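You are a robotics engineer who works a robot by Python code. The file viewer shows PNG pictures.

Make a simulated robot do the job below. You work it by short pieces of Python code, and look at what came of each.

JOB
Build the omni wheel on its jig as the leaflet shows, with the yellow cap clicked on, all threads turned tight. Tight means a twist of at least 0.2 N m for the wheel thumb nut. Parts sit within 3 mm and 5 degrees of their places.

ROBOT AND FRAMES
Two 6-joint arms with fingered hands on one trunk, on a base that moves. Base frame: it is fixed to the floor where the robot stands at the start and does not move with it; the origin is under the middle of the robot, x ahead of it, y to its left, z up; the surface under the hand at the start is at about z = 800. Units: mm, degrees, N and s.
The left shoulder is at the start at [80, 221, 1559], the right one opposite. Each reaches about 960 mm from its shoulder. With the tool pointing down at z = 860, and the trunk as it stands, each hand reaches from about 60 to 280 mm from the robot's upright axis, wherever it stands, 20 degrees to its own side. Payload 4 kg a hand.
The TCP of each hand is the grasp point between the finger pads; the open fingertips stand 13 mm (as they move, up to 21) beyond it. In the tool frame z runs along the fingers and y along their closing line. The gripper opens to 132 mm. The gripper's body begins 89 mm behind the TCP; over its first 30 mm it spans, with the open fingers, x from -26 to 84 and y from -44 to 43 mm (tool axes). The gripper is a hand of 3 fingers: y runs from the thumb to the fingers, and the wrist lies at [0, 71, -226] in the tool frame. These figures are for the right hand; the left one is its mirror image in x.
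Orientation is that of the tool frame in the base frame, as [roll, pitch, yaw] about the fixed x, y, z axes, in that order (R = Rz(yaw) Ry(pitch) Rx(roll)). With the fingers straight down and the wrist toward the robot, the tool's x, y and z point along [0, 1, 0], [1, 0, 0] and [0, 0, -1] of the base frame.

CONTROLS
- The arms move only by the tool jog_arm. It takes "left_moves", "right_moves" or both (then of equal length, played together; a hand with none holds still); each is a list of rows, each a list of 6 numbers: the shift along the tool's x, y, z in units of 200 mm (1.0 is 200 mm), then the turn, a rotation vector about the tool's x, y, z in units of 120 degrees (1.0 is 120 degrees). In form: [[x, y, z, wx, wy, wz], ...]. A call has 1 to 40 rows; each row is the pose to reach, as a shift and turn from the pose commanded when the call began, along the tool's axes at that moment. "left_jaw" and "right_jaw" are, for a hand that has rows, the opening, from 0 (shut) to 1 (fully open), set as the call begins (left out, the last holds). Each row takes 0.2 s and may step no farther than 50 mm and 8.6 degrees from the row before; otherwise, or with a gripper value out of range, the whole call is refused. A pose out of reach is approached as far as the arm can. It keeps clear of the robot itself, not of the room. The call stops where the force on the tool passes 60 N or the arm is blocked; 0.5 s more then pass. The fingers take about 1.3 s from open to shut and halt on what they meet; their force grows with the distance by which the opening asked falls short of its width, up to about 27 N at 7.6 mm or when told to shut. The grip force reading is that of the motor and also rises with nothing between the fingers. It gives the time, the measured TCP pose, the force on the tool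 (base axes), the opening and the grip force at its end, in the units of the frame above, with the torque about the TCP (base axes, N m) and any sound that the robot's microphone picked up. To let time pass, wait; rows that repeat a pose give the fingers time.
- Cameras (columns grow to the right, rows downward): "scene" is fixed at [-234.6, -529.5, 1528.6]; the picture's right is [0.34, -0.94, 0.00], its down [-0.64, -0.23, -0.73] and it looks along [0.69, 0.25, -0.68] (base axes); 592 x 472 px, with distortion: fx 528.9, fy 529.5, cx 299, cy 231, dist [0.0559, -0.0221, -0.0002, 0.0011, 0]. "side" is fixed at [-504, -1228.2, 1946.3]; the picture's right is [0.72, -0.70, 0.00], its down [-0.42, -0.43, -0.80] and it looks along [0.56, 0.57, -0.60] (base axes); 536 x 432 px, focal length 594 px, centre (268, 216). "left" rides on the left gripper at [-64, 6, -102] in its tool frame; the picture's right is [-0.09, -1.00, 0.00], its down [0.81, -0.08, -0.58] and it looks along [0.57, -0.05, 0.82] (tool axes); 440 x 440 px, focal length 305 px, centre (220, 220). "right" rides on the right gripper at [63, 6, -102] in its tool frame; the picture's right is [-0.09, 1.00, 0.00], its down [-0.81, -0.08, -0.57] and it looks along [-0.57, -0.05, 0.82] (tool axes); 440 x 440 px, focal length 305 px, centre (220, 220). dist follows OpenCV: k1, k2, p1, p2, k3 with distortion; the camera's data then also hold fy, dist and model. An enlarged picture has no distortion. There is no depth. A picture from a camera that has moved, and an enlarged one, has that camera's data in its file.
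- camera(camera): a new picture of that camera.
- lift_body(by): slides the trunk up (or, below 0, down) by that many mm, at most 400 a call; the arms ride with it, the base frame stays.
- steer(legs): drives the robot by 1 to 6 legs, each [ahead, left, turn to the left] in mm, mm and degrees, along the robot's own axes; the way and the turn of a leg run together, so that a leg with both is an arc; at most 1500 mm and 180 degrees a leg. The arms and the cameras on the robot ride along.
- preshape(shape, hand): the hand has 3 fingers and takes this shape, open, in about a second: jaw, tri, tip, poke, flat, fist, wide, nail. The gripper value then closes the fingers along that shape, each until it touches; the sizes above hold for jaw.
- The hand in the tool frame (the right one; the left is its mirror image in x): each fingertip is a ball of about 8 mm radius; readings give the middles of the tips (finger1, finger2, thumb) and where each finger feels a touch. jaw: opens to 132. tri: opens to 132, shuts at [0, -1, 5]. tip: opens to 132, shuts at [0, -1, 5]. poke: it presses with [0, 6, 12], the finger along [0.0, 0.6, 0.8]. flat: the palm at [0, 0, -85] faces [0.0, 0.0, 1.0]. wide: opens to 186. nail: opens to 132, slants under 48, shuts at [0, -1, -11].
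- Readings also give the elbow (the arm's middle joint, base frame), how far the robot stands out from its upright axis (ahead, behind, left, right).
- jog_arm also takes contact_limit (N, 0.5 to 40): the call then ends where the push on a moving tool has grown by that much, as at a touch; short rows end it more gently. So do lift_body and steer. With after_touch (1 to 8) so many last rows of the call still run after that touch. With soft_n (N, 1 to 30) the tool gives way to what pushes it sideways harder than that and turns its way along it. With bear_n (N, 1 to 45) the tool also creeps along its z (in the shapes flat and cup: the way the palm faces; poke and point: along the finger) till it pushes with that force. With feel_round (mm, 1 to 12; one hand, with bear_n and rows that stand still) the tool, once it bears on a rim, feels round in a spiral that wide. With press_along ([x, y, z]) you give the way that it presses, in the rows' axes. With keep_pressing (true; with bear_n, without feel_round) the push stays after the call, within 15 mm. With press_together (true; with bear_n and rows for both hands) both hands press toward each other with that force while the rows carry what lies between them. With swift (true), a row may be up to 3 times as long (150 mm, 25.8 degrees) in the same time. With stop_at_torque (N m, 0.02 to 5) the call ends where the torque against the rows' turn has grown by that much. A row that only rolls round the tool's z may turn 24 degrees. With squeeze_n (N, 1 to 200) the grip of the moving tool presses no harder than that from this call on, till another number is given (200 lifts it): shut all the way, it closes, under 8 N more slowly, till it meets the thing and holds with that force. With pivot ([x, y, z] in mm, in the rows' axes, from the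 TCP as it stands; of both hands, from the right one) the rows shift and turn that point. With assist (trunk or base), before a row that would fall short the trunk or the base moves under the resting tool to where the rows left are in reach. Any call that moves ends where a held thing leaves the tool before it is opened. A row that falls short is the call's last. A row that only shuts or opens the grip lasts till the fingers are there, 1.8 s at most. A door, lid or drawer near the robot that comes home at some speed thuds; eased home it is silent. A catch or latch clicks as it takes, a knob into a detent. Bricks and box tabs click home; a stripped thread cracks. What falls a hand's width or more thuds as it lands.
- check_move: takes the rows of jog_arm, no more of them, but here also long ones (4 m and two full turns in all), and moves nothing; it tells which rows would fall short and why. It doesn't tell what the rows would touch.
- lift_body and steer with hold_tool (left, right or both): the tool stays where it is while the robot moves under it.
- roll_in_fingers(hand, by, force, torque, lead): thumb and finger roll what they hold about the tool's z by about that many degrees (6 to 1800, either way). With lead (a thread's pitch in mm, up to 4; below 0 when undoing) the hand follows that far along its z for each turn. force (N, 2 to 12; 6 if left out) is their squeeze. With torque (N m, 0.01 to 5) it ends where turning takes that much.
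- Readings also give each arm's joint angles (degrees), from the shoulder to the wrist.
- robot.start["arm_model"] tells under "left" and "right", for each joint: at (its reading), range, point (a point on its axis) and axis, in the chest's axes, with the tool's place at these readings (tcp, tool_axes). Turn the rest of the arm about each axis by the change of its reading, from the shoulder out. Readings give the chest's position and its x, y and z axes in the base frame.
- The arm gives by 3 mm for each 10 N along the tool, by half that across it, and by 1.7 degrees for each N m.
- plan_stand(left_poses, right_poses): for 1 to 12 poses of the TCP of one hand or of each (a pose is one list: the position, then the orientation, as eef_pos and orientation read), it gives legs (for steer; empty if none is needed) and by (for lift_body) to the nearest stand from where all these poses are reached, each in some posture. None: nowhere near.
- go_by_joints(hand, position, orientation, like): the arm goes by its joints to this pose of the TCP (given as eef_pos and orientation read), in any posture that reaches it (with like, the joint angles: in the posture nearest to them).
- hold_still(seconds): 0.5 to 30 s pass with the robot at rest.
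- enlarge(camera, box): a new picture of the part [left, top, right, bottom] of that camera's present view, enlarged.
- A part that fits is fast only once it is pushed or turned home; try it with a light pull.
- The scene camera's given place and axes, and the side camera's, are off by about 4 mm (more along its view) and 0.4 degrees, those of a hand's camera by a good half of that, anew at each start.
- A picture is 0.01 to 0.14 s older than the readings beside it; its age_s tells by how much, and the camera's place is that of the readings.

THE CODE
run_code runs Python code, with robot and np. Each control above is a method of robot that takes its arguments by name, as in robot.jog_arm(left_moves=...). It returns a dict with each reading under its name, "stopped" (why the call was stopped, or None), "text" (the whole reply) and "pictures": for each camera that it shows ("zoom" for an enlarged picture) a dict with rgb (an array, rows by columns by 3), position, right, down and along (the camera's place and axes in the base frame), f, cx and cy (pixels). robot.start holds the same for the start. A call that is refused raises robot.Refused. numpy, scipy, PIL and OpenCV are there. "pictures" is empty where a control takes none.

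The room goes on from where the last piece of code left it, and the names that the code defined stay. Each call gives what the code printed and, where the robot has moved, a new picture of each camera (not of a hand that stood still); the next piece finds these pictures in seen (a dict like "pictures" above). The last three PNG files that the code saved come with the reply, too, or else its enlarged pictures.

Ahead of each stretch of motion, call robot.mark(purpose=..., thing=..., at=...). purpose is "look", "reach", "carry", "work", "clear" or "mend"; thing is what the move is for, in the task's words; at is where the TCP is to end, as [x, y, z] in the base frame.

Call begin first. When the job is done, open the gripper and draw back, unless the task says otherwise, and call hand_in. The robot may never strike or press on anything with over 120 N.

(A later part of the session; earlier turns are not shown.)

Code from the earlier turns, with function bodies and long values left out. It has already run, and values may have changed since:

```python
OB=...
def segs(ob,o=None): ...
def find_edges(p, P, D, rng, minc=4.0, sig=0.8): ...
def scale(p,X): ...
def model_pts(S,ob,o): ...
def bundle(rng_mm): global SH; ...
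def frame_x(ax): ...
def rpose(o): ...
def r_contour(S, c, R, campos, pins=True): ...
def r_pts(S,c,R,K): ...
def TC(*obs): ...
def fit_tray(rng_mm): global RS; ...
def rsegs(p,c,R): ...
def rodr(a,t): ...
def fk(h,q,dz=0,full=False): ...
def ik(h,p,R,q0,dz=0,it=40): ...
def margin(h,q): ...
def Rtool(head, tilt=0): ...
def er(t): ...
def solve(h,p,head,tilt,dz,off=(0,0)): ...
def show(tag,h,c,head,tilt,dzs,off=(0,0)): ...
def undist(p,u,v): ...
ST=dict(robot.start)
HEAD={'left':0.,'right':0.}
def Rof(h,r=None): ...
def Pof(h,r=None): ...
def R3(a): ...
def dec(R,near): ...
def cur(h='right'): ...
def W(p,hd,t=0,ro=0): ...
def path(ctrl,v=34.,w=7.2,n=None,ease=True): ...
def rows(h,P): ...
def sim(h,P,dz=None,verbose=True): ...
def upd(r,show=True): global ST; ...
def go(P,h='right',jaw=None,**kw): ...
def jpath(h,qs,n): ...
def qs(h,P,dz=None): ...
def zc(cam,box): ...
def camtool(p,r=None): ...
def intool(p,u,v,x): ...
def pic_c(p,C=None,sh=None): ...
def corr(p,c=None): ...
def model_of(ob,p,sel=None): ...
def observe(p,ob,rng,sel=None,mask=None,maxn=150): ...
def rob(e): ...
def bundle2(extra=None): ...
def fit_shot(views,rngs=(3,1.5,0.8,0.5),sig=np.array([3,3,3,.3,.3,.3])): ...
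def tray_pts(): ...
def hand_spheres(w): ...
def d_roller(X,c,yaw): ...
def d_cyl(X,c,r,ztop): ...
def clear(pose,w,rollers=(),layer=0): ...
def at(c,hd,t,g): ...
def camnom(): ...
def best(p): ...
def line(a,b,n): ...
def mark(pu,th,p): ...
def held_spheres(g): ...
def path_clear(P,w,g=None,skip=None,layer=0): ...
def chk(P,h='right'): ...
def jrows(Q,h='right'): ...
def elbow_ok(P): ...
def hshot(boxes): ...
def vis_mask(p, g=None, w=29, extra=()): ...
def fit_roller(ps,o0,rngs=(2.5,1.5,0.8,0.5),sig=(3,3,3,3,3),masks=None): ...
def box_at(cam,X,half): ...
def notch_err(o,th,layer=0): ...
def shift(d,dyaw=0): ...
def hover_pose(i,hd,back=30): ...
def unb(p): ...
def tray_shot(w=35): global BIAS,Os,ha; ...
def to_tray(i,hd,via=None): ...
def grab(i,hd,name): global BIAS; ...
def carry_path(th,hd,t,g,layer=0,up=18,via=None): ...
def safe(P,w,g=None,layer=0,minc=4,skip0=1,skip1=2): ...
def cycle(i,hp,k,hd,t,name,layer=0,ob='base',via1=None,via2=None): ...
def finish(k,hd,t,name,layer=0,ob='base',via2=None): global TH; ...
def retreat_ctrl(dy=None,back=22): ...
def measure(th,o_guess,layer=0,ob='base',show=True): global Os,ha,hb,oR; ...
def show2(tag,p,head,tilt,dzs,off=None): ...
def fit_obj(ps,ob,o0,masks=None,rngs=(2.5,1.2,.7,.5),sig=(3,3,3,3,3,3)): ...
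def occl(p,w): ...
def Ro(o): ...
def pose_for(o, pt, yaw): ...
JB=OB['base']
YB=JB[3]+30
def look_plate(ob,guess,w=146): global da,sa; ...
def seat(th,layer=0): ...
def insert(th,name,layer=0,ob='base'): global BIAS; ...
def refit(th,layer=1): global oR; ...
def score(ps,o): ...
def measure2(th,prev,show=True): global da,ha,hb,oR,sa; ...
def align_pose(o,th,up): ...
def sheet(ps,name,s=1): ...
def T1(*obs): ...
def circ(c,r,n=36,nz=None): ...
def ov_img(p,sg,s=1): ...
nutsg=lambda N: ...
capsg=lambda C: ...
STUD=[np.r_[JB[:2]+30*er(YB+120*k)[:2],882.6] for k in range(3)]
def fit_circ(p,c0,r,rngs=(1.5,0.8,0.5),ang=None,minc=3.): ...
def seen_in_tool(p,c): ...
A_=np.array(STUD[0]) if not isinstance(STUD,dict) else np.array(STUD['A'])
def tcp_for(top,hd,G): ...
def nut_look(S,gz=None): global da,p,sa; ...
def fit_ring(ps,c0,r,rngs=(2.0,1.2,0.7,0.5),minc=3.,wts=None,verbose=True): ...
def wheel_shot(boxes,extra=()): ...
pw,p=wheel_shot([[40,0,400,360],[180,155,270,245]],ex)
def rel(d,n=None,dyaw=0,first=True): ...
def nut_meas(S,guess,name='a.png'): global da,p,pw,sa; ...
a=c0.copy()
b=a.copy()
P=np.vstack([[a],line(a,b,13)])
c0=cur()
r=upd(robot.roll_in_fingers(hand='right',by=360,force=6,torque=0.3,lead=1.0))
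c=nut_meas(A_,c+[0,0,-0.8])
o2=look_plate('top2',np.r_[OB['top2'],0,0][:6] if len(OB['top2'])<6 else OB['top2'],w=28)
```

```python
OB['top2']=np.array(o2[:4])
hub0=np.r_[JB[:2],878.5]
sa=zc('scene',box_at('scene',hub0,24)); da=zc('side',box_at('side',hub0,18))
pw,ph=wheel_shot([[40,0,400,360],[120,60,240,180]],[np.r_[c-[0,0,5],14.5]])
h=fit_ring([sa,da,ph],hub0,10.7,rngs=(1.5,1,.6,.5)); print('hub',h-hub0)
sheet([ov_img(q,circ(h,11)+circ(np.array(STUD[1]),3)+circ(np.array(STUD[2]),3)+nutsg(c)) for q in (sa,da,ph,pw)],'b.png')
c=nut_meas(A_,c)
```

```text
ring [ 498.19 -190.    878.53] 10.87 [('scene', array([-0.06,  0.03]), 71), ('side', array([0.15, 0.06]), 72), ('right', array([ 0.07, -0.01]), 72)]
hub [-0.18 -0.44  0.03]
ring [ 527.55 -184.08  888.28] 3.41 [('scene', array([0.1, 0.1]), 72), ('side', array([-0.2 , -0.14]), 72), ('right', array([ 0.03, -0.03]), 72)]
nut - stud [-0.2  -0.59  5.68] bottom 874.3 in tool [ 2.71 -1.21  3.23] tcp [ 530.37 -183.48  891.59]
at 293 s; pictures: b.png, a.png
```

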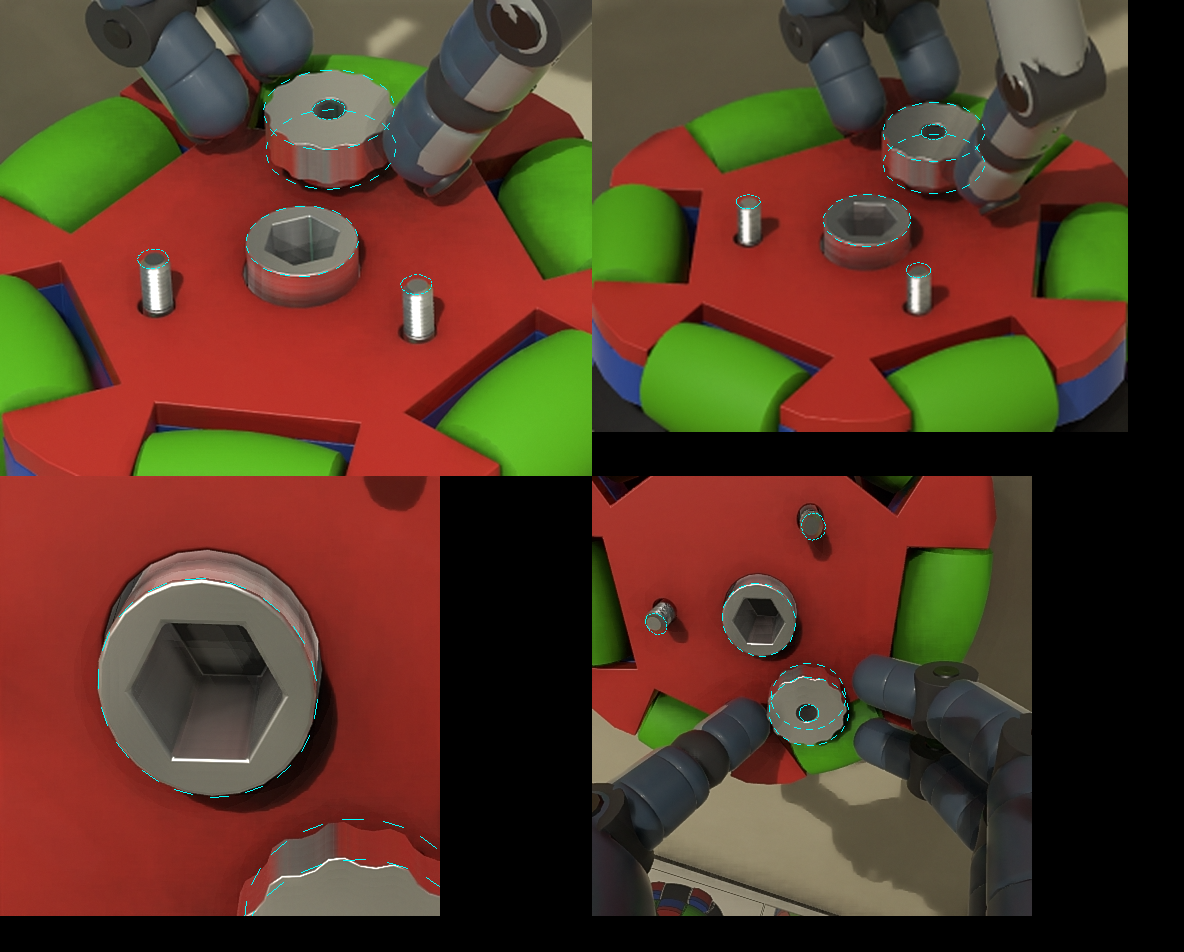

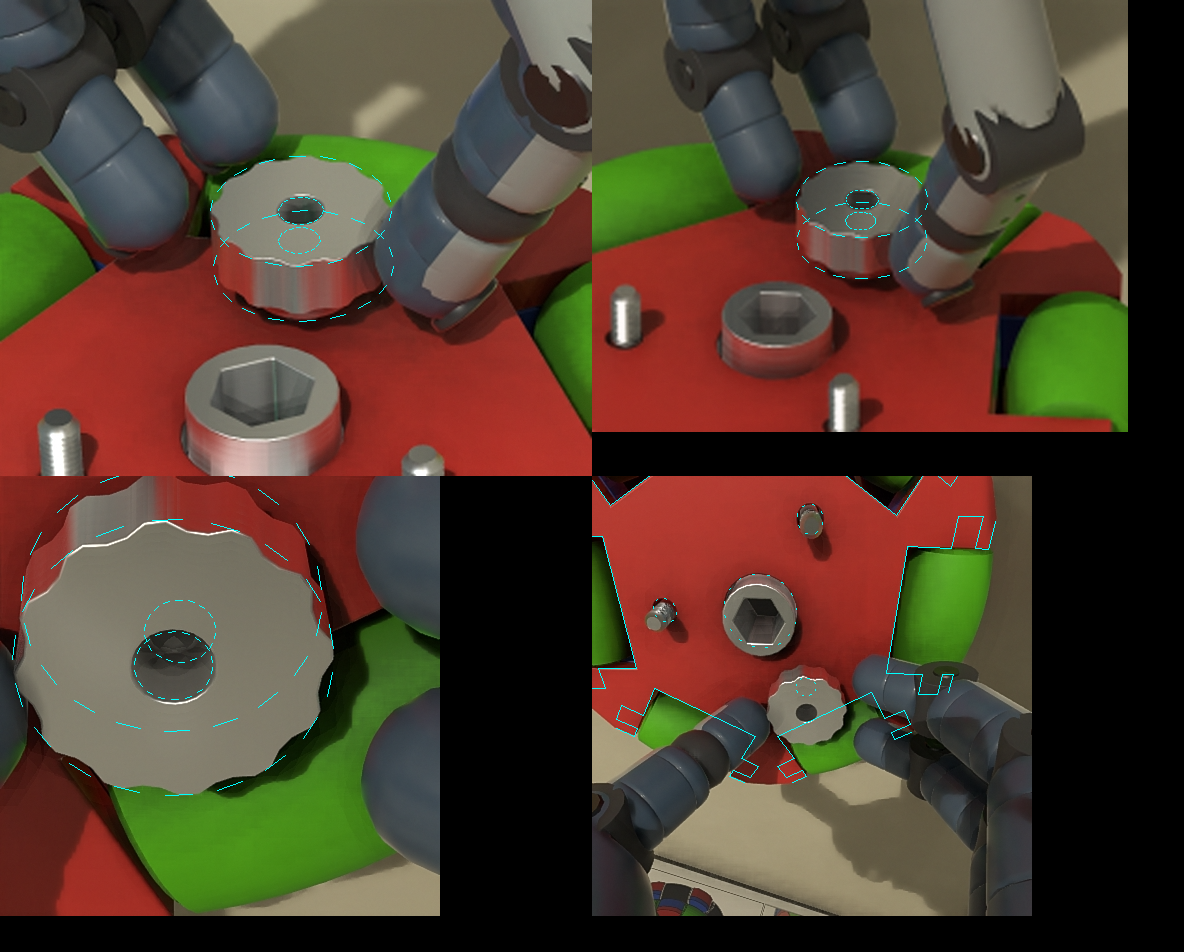

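```python
HUB=np.array([498.19,-190.0,878.5]); dW=HUB[:2]-JB[:2]
STUD0=[np.array(s).copy() for s in STUD]
STUD=[np.r_[s[:2]+dW,s[2]] for s in STUD0]; A_=STUD[0]; print(STUD)
def sd_cyl(X,c,r,ztop):
    dr=np.linalg.norm(X[:,:2]-c[:2],axis=1)-r; dz=X[:,2]-ztop
    return np.where((dr>0)&(dz>0),np.hypot(dr,dz),np.maximum(dr,dz))
def sd_roll(X):
    out=np.full(len(X),99.)
    for k in range(6):
        a=YB+60*k; c=np.r_[HUB[:2],861.6]+60*er(a); t=er(a+90); s=np.clip((X-c)@t,-19,19); rr=15-3*(s/19)**2
        out=np.minimum(out,np.linalg.norm(X-c-s[:,None]*t,axis=1)-rr)
    return out
def tips_spheres(yf,yt):
    out=[]
    for x in (12,-12):
        k=yf-25; out.append([(x,yf,5.2,8.3),(x,40.5+.75*k,-14,10),(x,49+.4*k,-46,11.5)])
    k=-yt-27; out.append([(0,yt,4,8.8),(0,-35-.8*k,-13,9.5),(0,-50-.4*k,-45,12)])
    S=[]
    for ch in out:
        ch=np.array(ch,float)
        for a,b in zip(ch[:-1],ch[1:]): S+=[a+(b-a)*t for t in np.linspace(0,1,8)]
    for x in (12,-12):
        for dx in (-3.5,0,3.5): S+=[(x+dx,yf+3.5,12.7,1.5),(x+dx,yf+8,9,1.5)]
    for dx in (-3.5,0,3.5): S+=[(dx,yt-4,12.5,1.5),(dx,yt-8.5,8.5,1.5)]
    return np.array(S)
def clr(i,hd,z,gy,w,others=(),parts=False):
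    out={}
    for S in (tips_spheres(gy+16.5,gy-20.5),tips_spheres(w/2+8,-w/2-8.5)):
        t=np.r_[STUD[i][:2],z]-gy*er(hd); X=S[:,:3]@R3([hd,0,0]).T+t; r=S[:,3]
        d={'hub':(sd_cyl(X,HUB,11,878.5)-r).min(),'rol':(sd_roll(X)-r).min(),'pl':(X[:,2]-871.3-r).min()}
        d['oth']=min((sd_cyl(X,STUD[j],13 if j in others else 3,885.3 if j in others else 882.6)-r).min() for j in range(3) if j!=i)
        for k,v in d.items(): out[k]=min(out.get(k,99),v)
    return out if parts else min(out.values())
for z in (890,888.5,887.5):
    for gy in (0,2):
        print(z,gy,' '.join('%d:%.1f'%(hd,clr(0,hd,z,gy,31)) for hd in range(45,140,5)))
print(clr(0,85,887.5,2,31,parts=True))
for hd in (55,60,65): show2('A %d'%hd,np.r_[A_[:2],888],hd,0,[-100,-50,0])
```

```text
[array([ 527.57, -183.94,  882.6 ]), array([ 478.25, -167.59,  882.6 ]), array([ 488.75, -218.48,  882.6 ])]
890 0 45:-0.7 50:-0.6 55:-0.4 60:0.0 65:0.5 70:1.1 75:1.8 80:2.6 85:3.6 90:4.5 95:4.5 100:4.5 105:4.5 110:3.9 115:2.4 120:1.1 125:-0.1 130:-1.1 135:-2.3
890 2 45:-0.8 50:-0.7 55:-0.5 60:-0.1 65:0.4 70:1.1 75:1.8 80:2.6 85:3.6 90:4.5 95:4.5 100:4.5 105:4.5 110:3.9 115:2.4 120:1.1 125:-0.1 130:-1.1 135:-2.3
888.5 0 45:-2.2 50:-2.1 55:-1.9 60:-1.5 65:-0.9 70:-0.3 75:0.4 80:1.3 85:2.3 90:3.0 95:3.0 100:3.0 105:3.0 110:3.0 115:1.6 120:0.1 125:-1.2 130:-2.3 135:-3.1
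888.5 2 45:-2.3 50:-2.2 55:-2.0 60:-1.6 65:-1.1 70:-0.4 75:0.4 80:1.3 85:2.3 90:3.0 95:3.0 100:3.0 105:3.0 110:3.0 115:1.6 120:0.1 125:-1.2 130:-2.3 135:-3.1
887.5 0 45:-3.2 50:-3.1 55:-2.9 60:-2.5 65:-1.9 70:-1.2 75:-0.5 80:0.4 85:1.5 90:2.0 95:2.0 100:2.0 105:2.0 110:2.0 115:1.2 120:-0.4 125:-1.8 130:-3.1 135:-4.0
887.5 2 45:-3.3 50:-3.2 55:-3.0 60:-2.6 65:-2.1 70:-1.4 75:-0.5 80:0.4 85:1.5 90:2.0 95:2.0 100:2.0 105:2.0 110:2.0 115:1.2 120:-0.4 125:-1.8 130:-3.1 135:-4.0
{'hub': np.float64(11.244455428597323), 'rol': np.float64(1.5143122999030503), 'pl': np.float64(2.0), 'oth': np.float64(25.349290268427183)}
A 55           |    3   16   79  -37 -115  -68 e  0 m  0 |    3   17   70  -35 -108  -63 e  0 m  6 |    3   19   59  -33 -100  -57 e  0 m 14
A 60           |    2   15   81  -38 -112  -72 e  0 m  2 |    2   16   72  -36 -105  -67 e  0 m  9 |    2   18   60  -35  -98  -61 e  0 m 16
A 65           |    2   14   82  -39 -110  -77 e  0 m  4 |    2   15   73  -37 -103  -71 e  0 m 11 |    2   17   62  -36  -95  -65 e  0 m 19
at 293 s; pictures: none, as the robot has not moved
```

```python
GY=2.0
def arc(c_now,tcp_true,ctr,z,h1,n,gy=GY,lead=2):
    # rows from the present pose to heading h1 with the tool point (0,gy) on the axis ctr; the centring is done in the first rows
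    h0=c_now[3]; wt=np.ones(n); wt[[0,-1]]=0.55; f=np.cumsum(wt)/wt.sum(); P=[]
    for k,x in enumerate(f):
        hd=h0+(h1-h0)*x; want=np.r_[ctr[:2],z]-gy*er(hd); e0=np.r_[ctr[:2],z]-gy*er(h0)-tcp_true; g=min(1,(k+1)/lead)
        P.append(np.r_[want-e0*(1-g)+(c_now[:3]-tcp_true),hd,c_now[4]*(1-g),c_now[5]*(1-g)])
    return np.array(P)
tt=best(p); print(tt,c)
P=arc(cur(),tt,c,893.8,155,10); print(P.round(1)); print(chk(P)); sim('right',P)
for z in (893.8,892.8): print(z,' '.join('%d:%.1f'%(hd,clr(0,hd,z,2,31)) for hd in range(55,165,10)))
```

```text
[ 530.37 -183.48  891.59] [ 527.55 -184.08  888.28]
[[ 529.1 -182.8  891.7   83.3   -0.6   -0.6]
 [ 527.7 -184.1  892.8   91.7   -0.    -0. ]
 [ 528.  -184.1  892.8  100.1   -0.    -0. ]
 [ 528.3 -184.   892.8  108.5   -0.    -0. ]
 [ 528.6 -183.9  892.8  116.9   -0.    -0. ]
 [ 528.8 -183.7  892.8  125.2   -0.    -0. ]
 [ 529.1 -183.5  892.8  133.6   -0.    -0. ]
 [ 529.3 -183.3  892.8  142.    -0.    -0. ]
 [ 529.4 -183.1  892.8  150.4   -0.    -0. ]
 [ 529.5 -182.9  892.8  155.    -0.    -0. ]]
True
right rows 10 min margin 11 err 0.0 maxstep 10 q end [   8.    1.  101.  -12.  -64. -161.]
893.8 55:3.3 65:4.1 75:5.3 85:7.0 95:8.3 105:7.6 115:5.0 125:2.9 135:1.1 145:1.1 155:1.1
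892.8 55:2.3 65:3.2 75:4.3 85:6.1 95:7.3 105:6.9 115:4.3 125:2.2 135:0.1 145:0.1 155:0.1
at 293 s; pictures: scene, side
```

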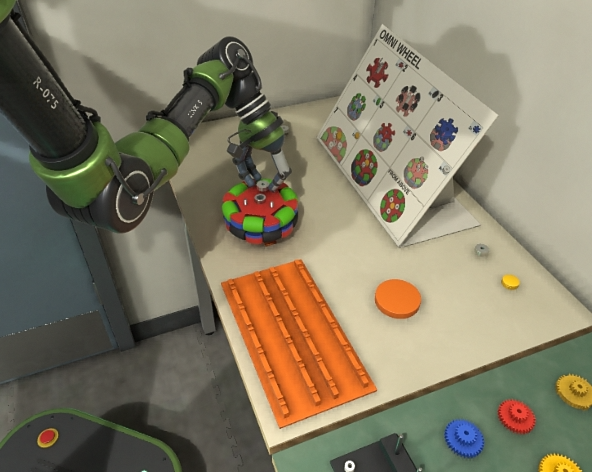

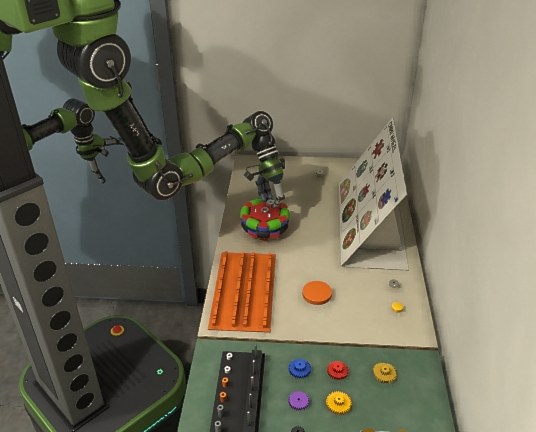

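```python
P=arc(cur(),tt,c,894.2,155,10)
go(P,jaw=32/132)
c=nut_meas(A_,c)
```

```text
t 296.0 stop None | pose [ 528.9 -183.4  893.6  155.1    0.    -0.1] F [0.6, -0.4, 0.6] T [0.0, -0.03, 0.02] w 31.9 g 0.0 tips [[11.6, 23.9, 4.2], [-11.6, 23.3, 5.6], [0.2, -24.8, 4.6]]
ring [ 527.56 -184.05  888.29] 3.42 [('scene', array([0.06, 0.08]), 72), ('side', array([-0.02, -0.11]), 72), ('right', array([-0.03,  0.01]), 72)]
nut - stud [-0.01 -0.11  5.69] bottom 874.3 in tool [0.35 1.76 6.35] tcp [ 529.29 -184.49  894.64]
at 296 s; pictures: scene, right, side, a.png
```

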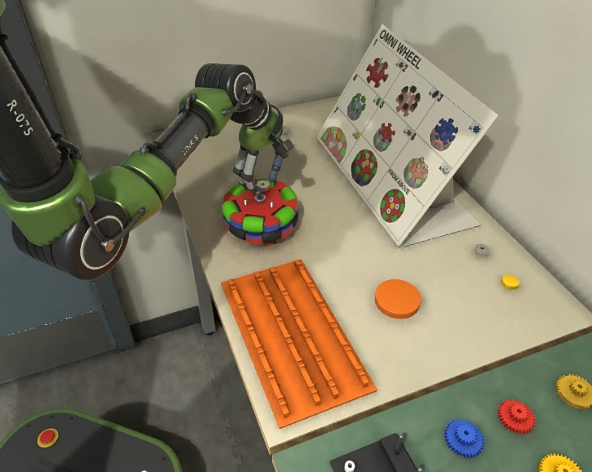

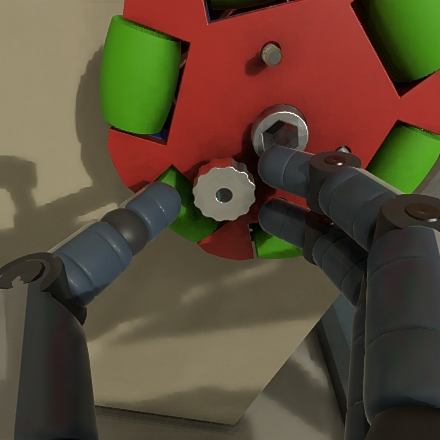

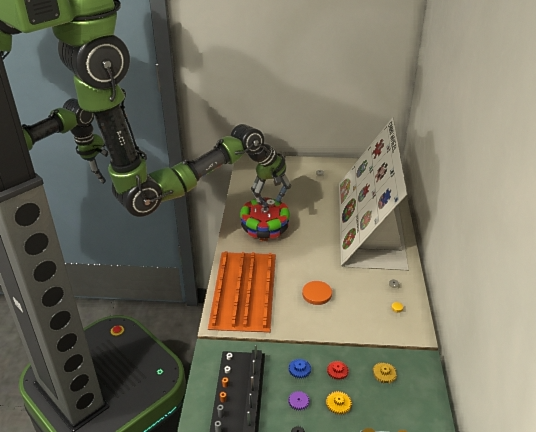

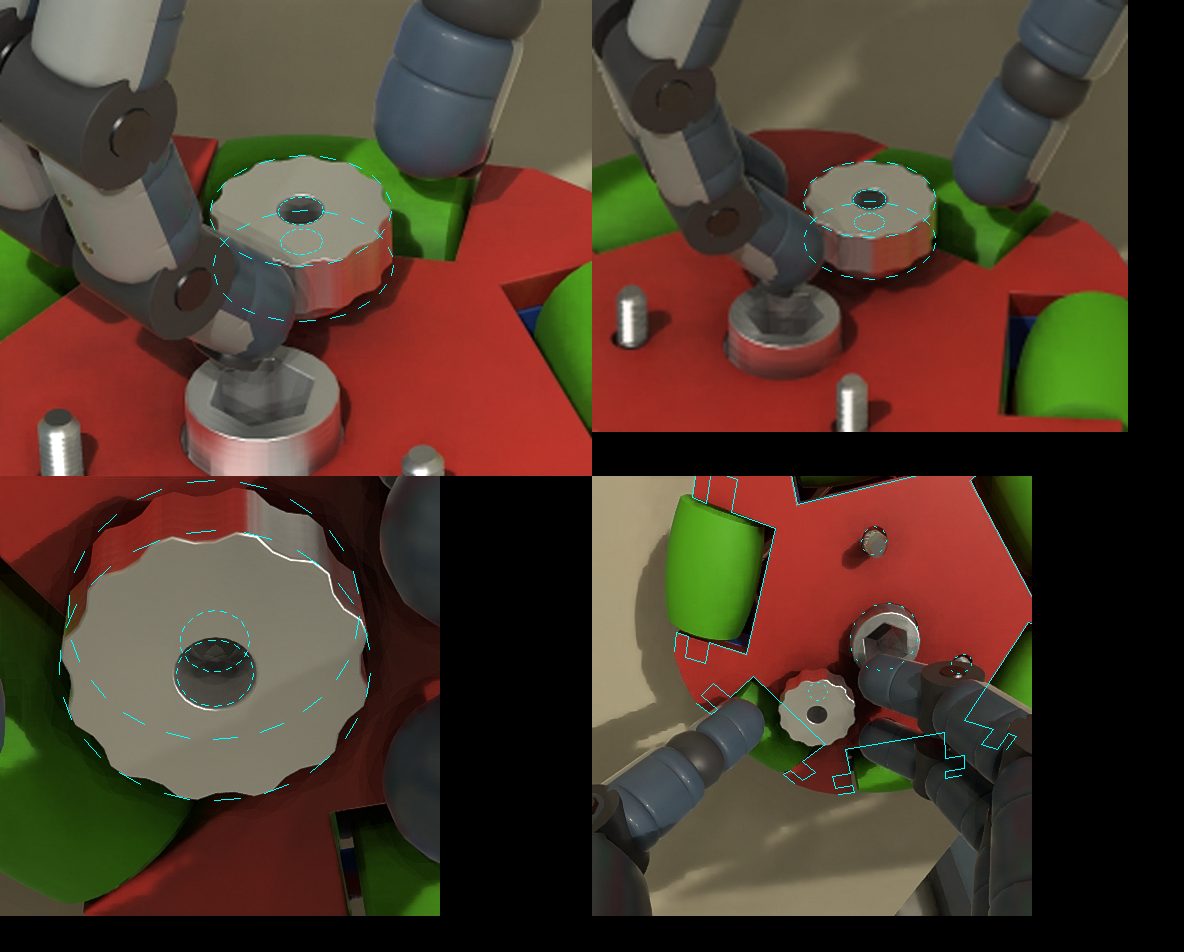

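```python
def roll_rows(deg,n,dz=0.,d0=(0,0,0),still=True,e=0.55):
    wt=np.ones(n); wt[[0,-1]]=e; f=np.cumsum(wt)/wt.sum(); d0=np.array(d0,float)
    R=[[*(d0/200),0,0,0]] if still else []
    for x in f: R.append([d0[0]/200,d0[1]/200,(d0[2]+dz*x)/200,0,0,deg*x/120])
    return [[float(v) for v in r] for r in R]
def brief(r):
    upd(r,show=False); print('t',r['time_s'],'|',(r['stopped'] or '')[:70],cur(),'F',r['right_ft_force'],'T',r['right_wrist_torque'],'w',r['right_width'],'g',r['right_grasp_force'],[l for l in r['text'].split('\n') if any(s in l.lower() for s in ('sound','click','crack','thud','short'))])
    return r
def stroke(deg,n,**kw):
    r=robot.jog_arm(right_moves=roll_rows(deg,n,dz=deg/360.),right_jaw=0.0,pivot=[0,GY,0],**kw); HEAD['right']=HEAD['right']-(deg if not r['stopped'] else deg/2)
    return brief(r)
try:
    r=stroke(92,9,squeeze_n=8,stop_at_torque=0.15)
except robot.Refused as e:
    print('refused',e); r=stroke(92,12,squeeze_n=8,stop_at_torque=0.15)
print(r['right_fingertips'],r.get('right_touch'))
c=nut_meas(A_,c-[0,0,.25])
```

```text
t 299.4 |  [ 526.2 -185.5  894.3   62.9    0.2   -0.3] F [-3.4, 0.6, 0.4] T [-0.01, 0.02, 0.02] w 19.1 g 7.6 []
[[12.0, 16.1, 4.5], [-12.1, 16.7, 5.7], [0.0, -16.8, 4.0]] [[7.8, 12.3, 5.6], [-7.9, 11.8, 5.8], [0.2, -10.7, 5.8]]
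ring [ 527.64 -184.26  888.26] 3.36 [('scene', array([ 0.14, -0.04]), 72), ('side', array([0.02, 0.02]), 43), ('right', array([-0.14,  0.1 ]), 72)]
nut - stud [ 0.07 -0.32  5.66] bottom 874.3 in tool [0.1  2.56 5.92] tcp [ 526.55 -186.55  894.18]
at 299 s; pictures: scene, right, side, a.png
```

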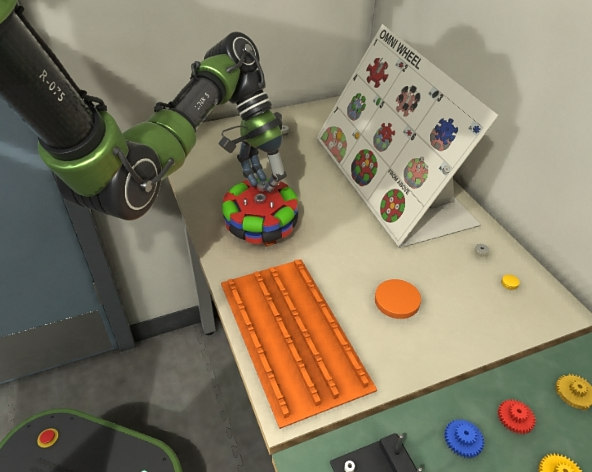

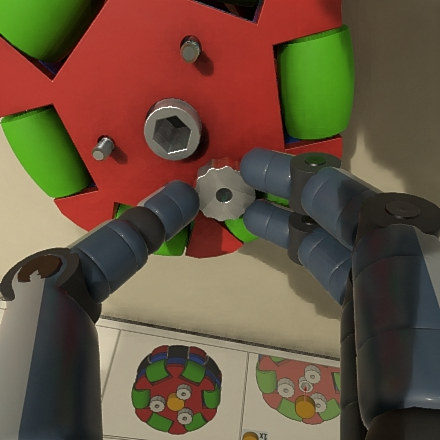

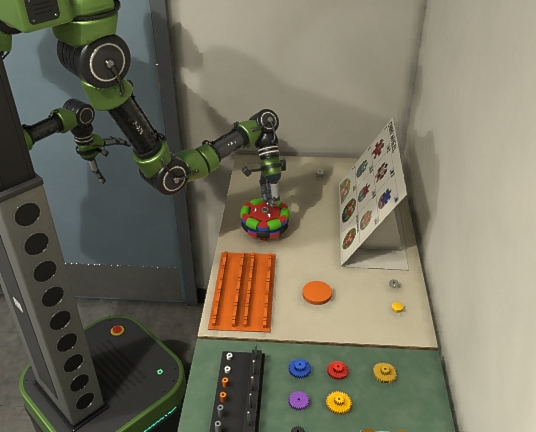

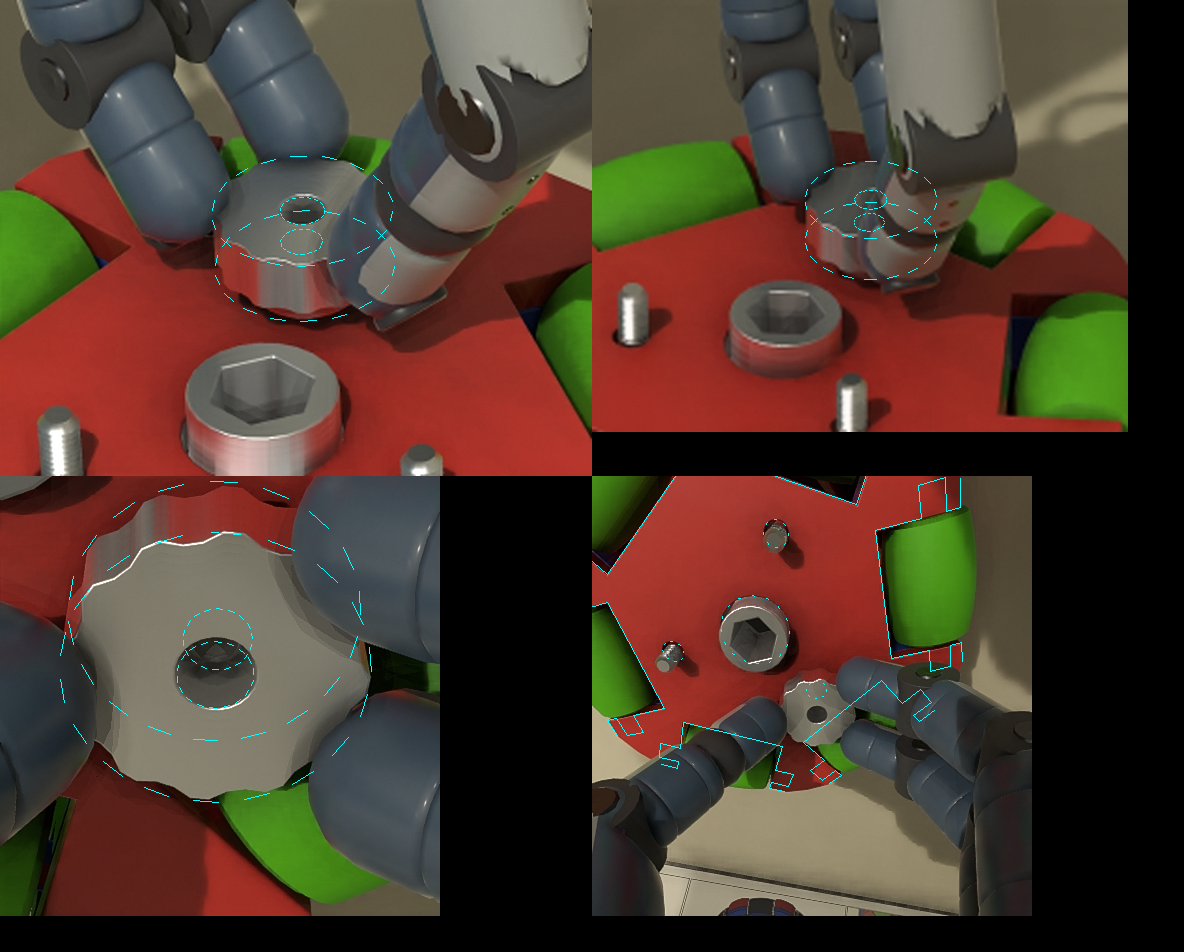

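```python
def back(deg,n,d0=(0,0,0),w=31):
    R=roll_rows(-deg,n); d0=np.array(d0,float)
    for k,row in enumerate(R[1:]):
        g=min(1,(k+1)/3); row[0]+=float(g*d0[0]/200); row[1]+=float(g*d0[1]/200); row[2]+=float(g*d0[2]/200)
    r=robot.jog_arm(right_moves=R,right_jaw=w/132,pivot=[0,GY,0]); HEAD['right']+=deg
    return brief(r)
def quick(guess):
    # nut top from the scene, side and hand cameras, without saving pictures
    return nut_meas(guess,guess)
for k in range(3):
    back(92,8,d0=(0,0,0.3 if k==0 else -0.2))
    c=nut_meas(A_,c)
    r=stroke(92,8,stop_at_torque=0.15)
    if r['stopped']: break
c=nut_meas(A_,c)
```

```text
t 302.4 |  [ 529.8 -185.   892.6  155.2    0.2    0. ] F [-0.3, 0.0, 0.5] T [-0.01, 0.01, 0.01] w 31.6 g 0.0 []
ring [ 527.59 -184.34  888.37] 3.39 [('scene', array([ 0.12, -0.01]), 72), ('side', array([-0.08, -0.28]), 72), ('right', array([-0.07,  0.18]), 72)]
nut - stud [ 0.02 -0.41  5.77] bottom 874.4 in tool [0.71 2.66 5.51] tcp [ 530.28 -184.81  893.89]
t 305.3 |  [ 526.9 -185.1  893.4   62.9    0.3    0. ] F [-3.2, -0.1, 2.3] T [-0.01, 0.03, 0.03] w 19.2 g 7.9 []
t 308.5 |  [ 528.7 -184.9  893.4  155.1    0.3    0. ] F [-1.0, 1.8, 1.1] T [0.02, 0.04, 0.01] w 31.3 g 0.0 []
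ring [ 527.58 -184.32  888.01] 3.4 [('scene', array([ 0.13, -0.03]), 72), ('side', array([-0.08, -0.25]), 72), ('right', array([-0.07,  0.22]), 72)]
nut - stud [ 0.01 -0.39  5.41] bottom 874.0 in tool [0.3  1.72 5.22] tcp [ 529.24 -184.76  893.24]
t 311.9 |  [ 527.  -186.8  893.4   63.2   -0.    -0.1] F [-1.4, 1.1, -0.2] T [-0.02, 0.0, 0.0] w 19.0 g 6.0 []
t 315.1 |  [ 530.2 -183.9  894.2  155.1    0.5    0.2] F [0.4, 0.3, 1.1] T [0.03, -0.01, -0.01] w 30.4 g 0.1 []
ring [ 527.62 -184.38  887.85] 3.39 [('scene', array([ 0.13, -0.03]), 72), ('side', array([-0.09, -0.29]), 72), ('right', array([-0.09,  0.27]), 72)]
nut - stud [ 0.05 -0.45  5.25] bottom 873.9 in tool [0.5  2.89 6.33] tcp [ 530.41 -185.1   894.21]
t 317.9 |  [ 527.2 -185.3  894.6   63.3    0.2   -0.1] F [0.3, -2.4, 2.3] T [0.02, 0.02, 0.05] w 19.4 g 5.3 []
ring [ 527.64 -184.25  887.49] 3.38 [('scene', array([ 0.15, -0.03]), 72), ('side', array([-0.16, -0.2 ]), 40), ('right', array([-0.14,  0.11]), 72)]
nut - stud [ 0.07 -0.32  4.89] bottom 873.5 in tool [0.17 2.28 6.63] tcp [ 526.77 -186.34  894.13]
at 318 s; pictures: scene, side, a.png
```

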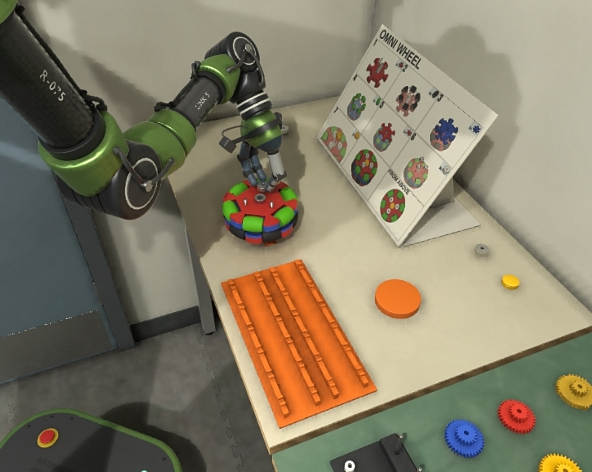

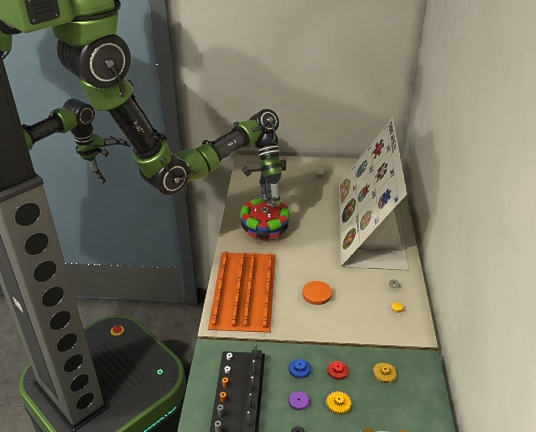

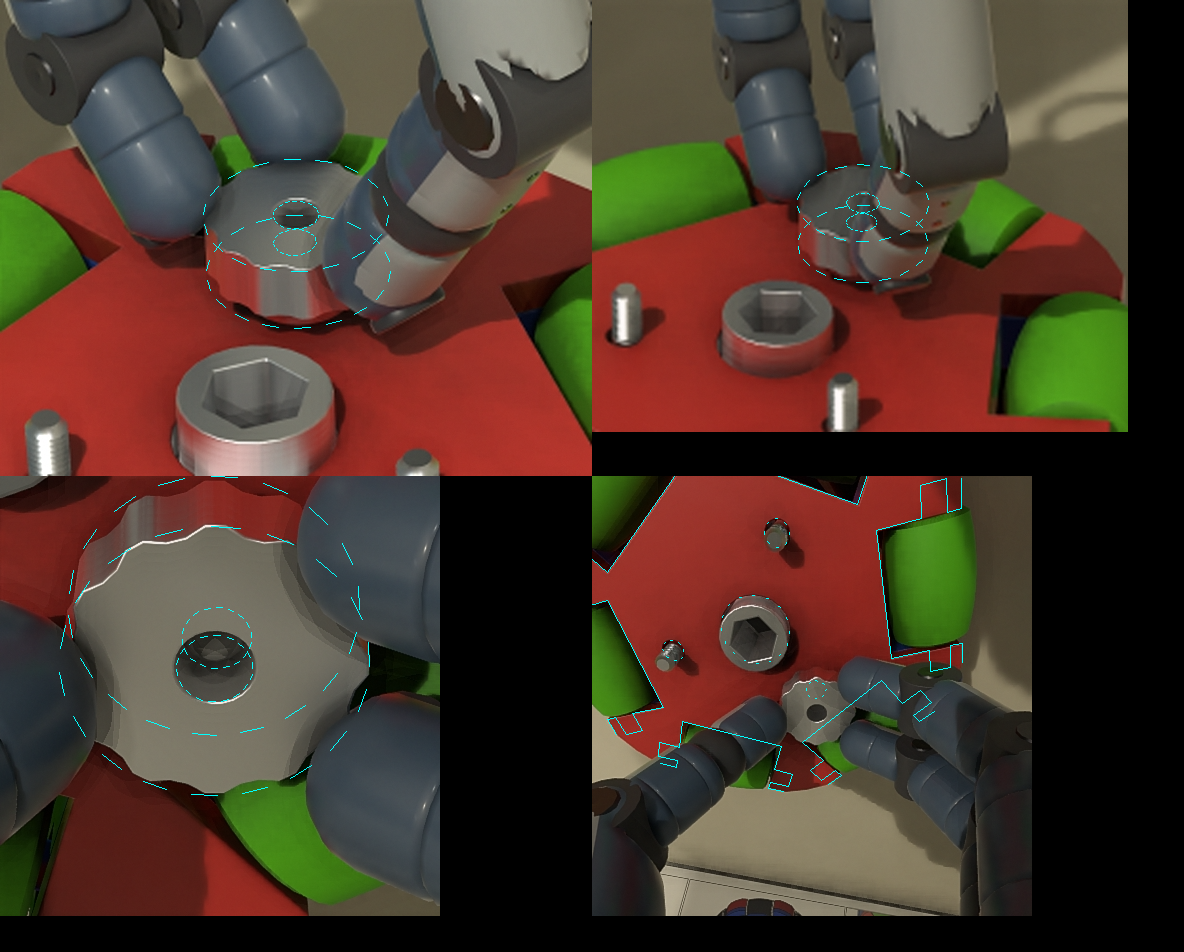

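```python
def run_down(S,c,deg,n,kmax,zt=893.6,zstop=885.45):
    zs=best(p)[2]
    for k in range(kmax):
        back(deg,n,d0=(0,0,float(np.clip(0.6*(zs-zt),-1,1))-0.25))
        c=nut_meas(S,c); zs=best(p)[2]
        if c[2]<zstop: print('nearly seated'); return c,False
        r=stroke(deg,n,stop_at_torque=0.12); c=c-[0,0,deg/360]
        if r['stopped'] or r['right_width']<15: break
    return nut_meas(S,c),True
c,_=run_down(A_,c,92,8,7)
```

```text
t 321.0 |  [ 529.5 -184.   893.3  154.9    0.2    0.1] F [0.0, 0.1, 0.3] T [0.0, 0.02, -0.01] w 30.6 g 0.0 []
ring [ 527.57 -184.3   887.48] 3.41 [('scene', array([ 0.13, -0.01]), 72), ('side', array([-0.1 , -0.24]), 72), ('right', array([-0.06,  0.18]), 72)]
nut - stud [-0.   -0.36  4.88] bottom 873.5 in tool [0.18 3.05 5.86] tcp [ 530.39 -185.41  893.36]
t 324.2 |  [ 525.9 -185.2  892.9   63.4    0.2   -0.5] F [0.1, -1.6, 1.4] T [-0.04, -0.01, 0.0] w 18.8 g 8.3 []
t 327.5 |  [ 530.1 -184.8  893.7  155.3    0.2    0.1] F [0.2, 0.6, 0.3] T [0.01, 0.02, -0.01] w 30.9 g 0.0 []
ring [ 527.58 -184.3   887.24] 3.41 [('scene', array([ 0.13, -0.02]), 72), ('side', array([-0.1 , -0.26]), 72), ('right', array([-0.06,  0.2 ]), 72)]
nut - stud [ 0.01 -0.36  4.64] bottom 873.2 in tool [0.02 2.32 6.88] tcp [ 529.68 -185.23  894.13]
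t 330.3 |  [ 527.  -185.9  893.7   63.3    0.3   -0.5] F [-0.9, -2.2, 2.7] T [-0.01, 0.01, 0.06] w 17.8 g 5.1 []
t 333.6 |  [ 530.5 -183.6  893.   155.1    0.2   -0. ] F [0.5, -0.4, 1.6] T [0.03, 0.05, -0.02] w 31.0 g 0.0 []
ring [ 527.61 -184.2   886.9 ] 3.4 [('scene', array([ 0.07, -0.03]), 72), ('side', array([-0.04, -0.18]), 72), ('right', array([-0.05,  0.16]), 72)]
nut - stud [ 0.04 -0.27  4.3 ] bottom 872.9 in tool [0.9  2.49 6.09] tcp [ 530.23 -184.42  893.  ]
t 336.8 |  [ 526.5 -184.4  891.9   63.2   -0.    -0.4] F [0.1, -2.8, 2.2] T [-0.01, 0.0, 0.02] w 19.6 g 7.9 []
t 339.9 |  [ 530.1 -185.7  892.9  155.     0.2    0.1] F [-0.1, 1.2, 0.7] T [0.0, 0.03, 0.02] w 31.7 g 0.1 []
ring [ 527.61 -184.19  886.65] 3.41 [('scene', array([ 0.08, -0.02]), 72), ('side', array([-0.05, -0.17]), 72), ('right', array([-0.05,  0.15]), 72)]
nut - stud [ 0.04 -0.25  4.05] bottom 872.7 in tool [0.35 2.78 6.3 ] tcp [ 530.27 -185.03  892.96]
t 342.8 |  [ 527.1 -185.7  892.2   63.2    0.    -0.2] F [-1.4, -2.7, 2.7] T [-0.04, 0.0, 0.01] w 18.1 g 8.2 []
t 345.8 |  [ 530.  -183.9  894.   155.2    0.4   -0.2] F [-0.3, 0.3, -0.5] T [-0.02, 0.0, 0.01] w 31.7 g 0.1 []
ring [ 527.58 -184.21  886.45] 3.41 [('scene', array([0.07, 0.  ]), 72), ('side', array([-0.03, -0.18]), 72), ('right', array([-0.05,  0.12]), 72)]
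nut - stud [ 0.01 -0.27  3.85] bottom 872.4 in tool [0.13 2.17 7.51] tcp [ 529.54 -185.01  893.97]
t 349.1 |  [ 527.3 -184.4  894.8   63.     0.1   -0.2] F [-0.5, 1.4, 3.4] T [0.01, 0.0, 0.03] w 18.4 g 5.0 []
t 352.2 |  [ 528.9 -185.   892.3  155.2    0.3    0.4] F [0.2, 0.5, 0.7] T [0.01, -0.01, 0.0] w 30.6 g 0.0 []
ring [ 527.63 -184.34  886.26] 3.39 [('scene', array([ 0.08, -0.05]), 72), ('side', array([-0.01, -0.24]), 72), ('right', array([-0.1 ,  0.27]), 72)]
nut - stud [ 0.06 -0.4   3.66] bottom 872.3 in tool [0.08 1.85 7.27] tcp [ 529.34 -184.98  893.54]
t 355.5 |  [ 527.5 -186.   894.    62.9    0.3   -0.4] F [-1.1, 1.8, 3.7] T [0.02, 0.0, 0.02] w 18.2 g 5.4 []
t 360.0 |  [ 529.9 -183.4  891.5  155.2    0.5   -0.1] F [0.1, 0.0, 0.2] T [-0.01, 0.06, 0.04] w 30.6 g 0.1 []
ring [ 527.63 -184.41  886.08] 3.4 [('scene', array([ 0.08, -0.04]), 72), ('side', array([-0.01, -0.24]), 72), ('right', array([-0.11,  0.28]), 72)]
nut - stud [ 0.06 -0.47  3.48] bottom 872.1 in tool [1.3  1.41 6.93] tcp [ 529.39 -183.8   893.03]
t 363.2 |  [ 526.4 -185.5  892.8   63.2   -0.2   -0.4] F [0.5, -2.3, 2.4] T [-0.04, -0.03, 0.0] w 19.2 g 5.4 []
ring [ 527.3  -184.06  885.81] 3.39 [('scene', array([-0.22,  0.14]), 72), ('side', array([-0.15,  0.07]), 44), ('right', array([ 0.16, -0.12]), 72)]
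nut - stud [-0.27 -0.12  3.21] bottom 871.8 in tool [1.02 2.04 6.77] tcp [ 527.24 -186.34  892.58]
at 363 s; pictures: scene, side, a.png
```

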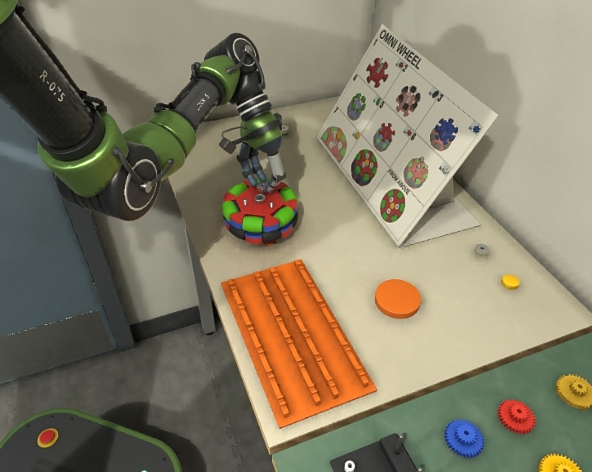

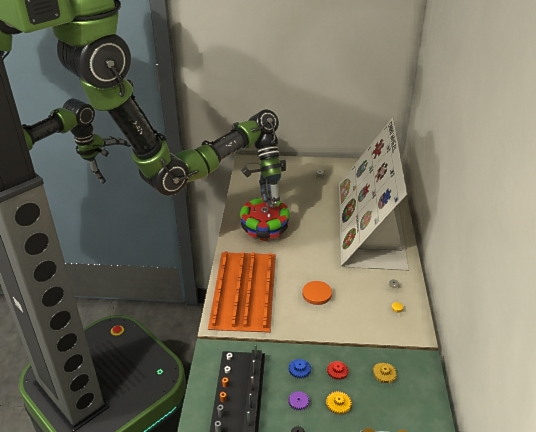

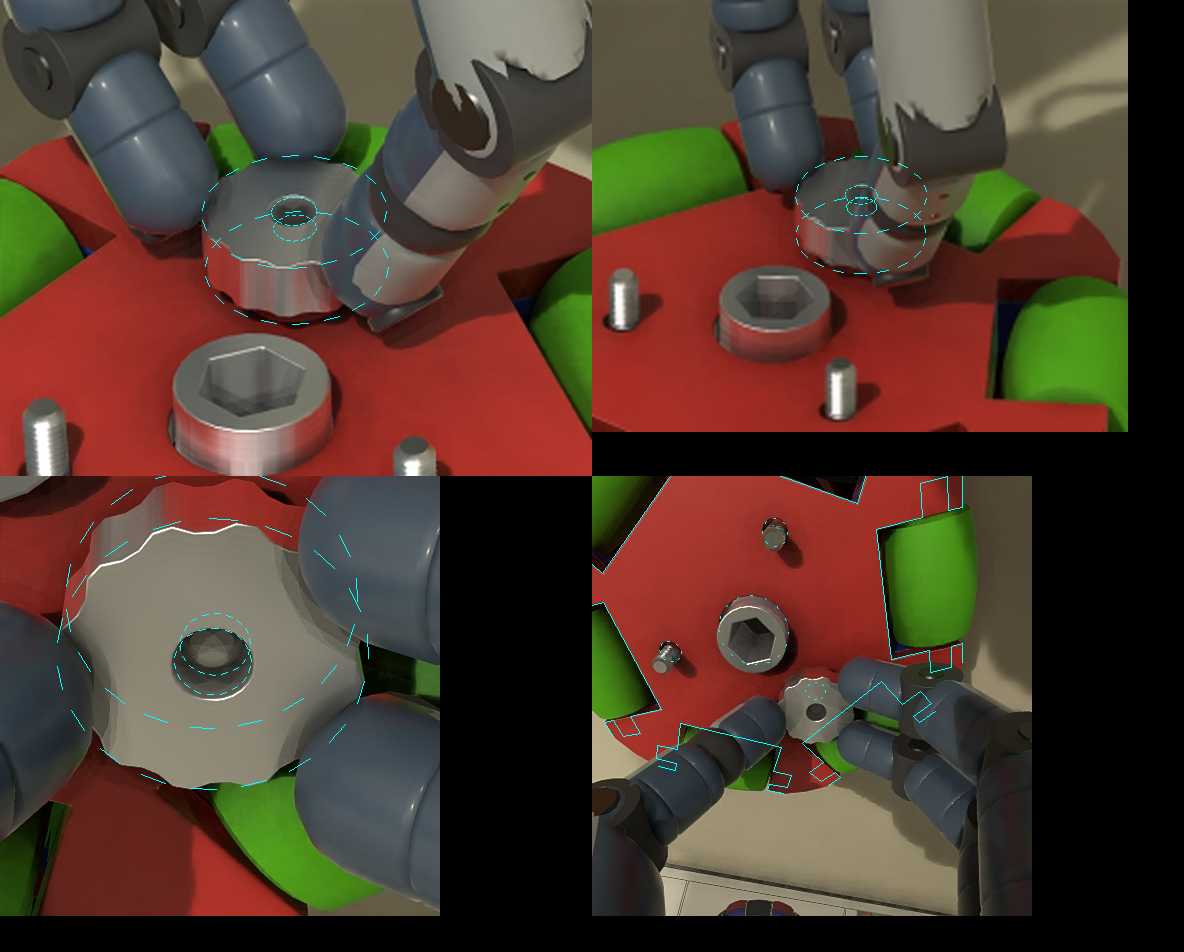

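```python
c,_=run_down(A_,c,92,8,3,zt=893.2,zstop=884.9); print(ST['text'] if 'text' in ST else '')
```

```text
t 366.5 |  [ 529.  -182.5  894.6  155.3    0.1   -0.1] F [0.7, -0.2, 0.9] T [0.0, 0.01, -0.01] w 31.7 g 0.1 []
ring [ 527.56 -183.8   885.49] 3.41 [('scene', array([0.04, 0.17]), 72), ('side', array([-0.03,  0.01]), 72), ('right', array([ 0.02, -0.18]), 72)]
nut - stud [-0.01  0.14  2.89] bottom 871.5 in tool [0.85 1.79 7.67] tcp [ 529.53 -183.79  893.17]
t 369.4 |  [ 526.9 -186.   893.    63.1    0.1   -0.4] F [2.0, -1.7, 1.8] T [-0.03, -0.01, 0.03] w 17.2 g 5.6 []
t 372.7 |  [ 532.5  -176.7   893.5   154.59    0.5    -0.9 ] F [5.5, 15.3, -0.6] T [0.23, -0.1, -0.5] w 31.9 g 0.0 []
ring [ 527.59 -184.26  885.49] 3.4 [('scene', array([ 0.07, -0.03]), 72), ('side', array([-0.  , -0.21]), 72), ('right', array([-0.08,  0.18]), 72)]
nut - stud [ 0.02 -0.33  2.89] bottom 871.5 in tool [9.39 1.49 7.92] tcp [ 532.85 -176.5   893.56]
t 379.9 |  [ 531.4 -187.7  894.    63.8   -0.3   -0.9] F [8.8, -5.1, 5.1] T [-0.09, -0.1, 0.02] w 11.2 g 4.9 []
ring [ 526.76 -183.36  885.66] 3.4 [('scene', array([-0.21,  0.24]), 72), ('side', array([-0.11, -0.09]), 60), ('right', array([ 0.08, -0.07]), 72)]
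nut - stud [-0.81  0.58  3.06] bottom 871.7 in tool [6.29 1.64 9.23] tcp [ 531.53 -187.58  894.98]
time_s: 379.9
left_eef_pos: [326.0, 368.8, 876.9]
left_orientation: [140.3, 0.2, 93.2]
left_ft_force: [0.2, -0.2, -0.1]
left_wrist_torque: [0.0, 0.02, 0.01]
left_width: 132.2
left_grasp_force: 0.1
left_shape: jaw
left_fingertips: [[-12.5, 73.8, 4.4], [12.0, 73.4, 5.5], [-0.3, -75.4, 4.1]]
left_joint angles: [8.4, -35.5, 0.0, 125.9, 0.2, -90.5, -5.3]
left_elbow: [-105.3, 315.1, 1130.4]
right_eef_pos: [531.4, -187.7, 894.0]
right_orientation: [179.7, 0.9, 153.8]
right_ft_force: [8.8, -5.1, 5.1]
right_wrist_torque: [-0.09, -0.1, 0.02]
right_width: 11.2
right_grasp_force: 4.9
right_shape: tip
right_fingertips: [[11.8, 19.1, 5.5], [-11.9, 4.7, 2.7], [0.6, -12.6, 3.1]]
right_touch: [[10.0, 15.0, 10.2], [-7.2, 2.4, 11.9], [2.2, -10.2, 9.8]]
right_joint angles: [2.8, 14.9, 0.0, 84.1, -39.3, -111.1, -76.8]
right_elbow: [213.8, -105.6, 1106.4]
right joints allow a turn about the tool's z of: [0.0, -100.0]
trunk travel left (down, up): [-711.0, 129.0]
robot x, y, heading: [0.9, 120.6, -0.0]
stands out: [612.0, 290.0, 301.0, 366.0]
chest position: [3.7, 120.1, 1457.9]
chest axes: [[1.0, 0.0011, -0.0021], [-0.0011, 1.0, 0.0006], [0.0021, -0.0006, 1.0]]
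at 380 s; pictures: scene, right, side, a.png
```

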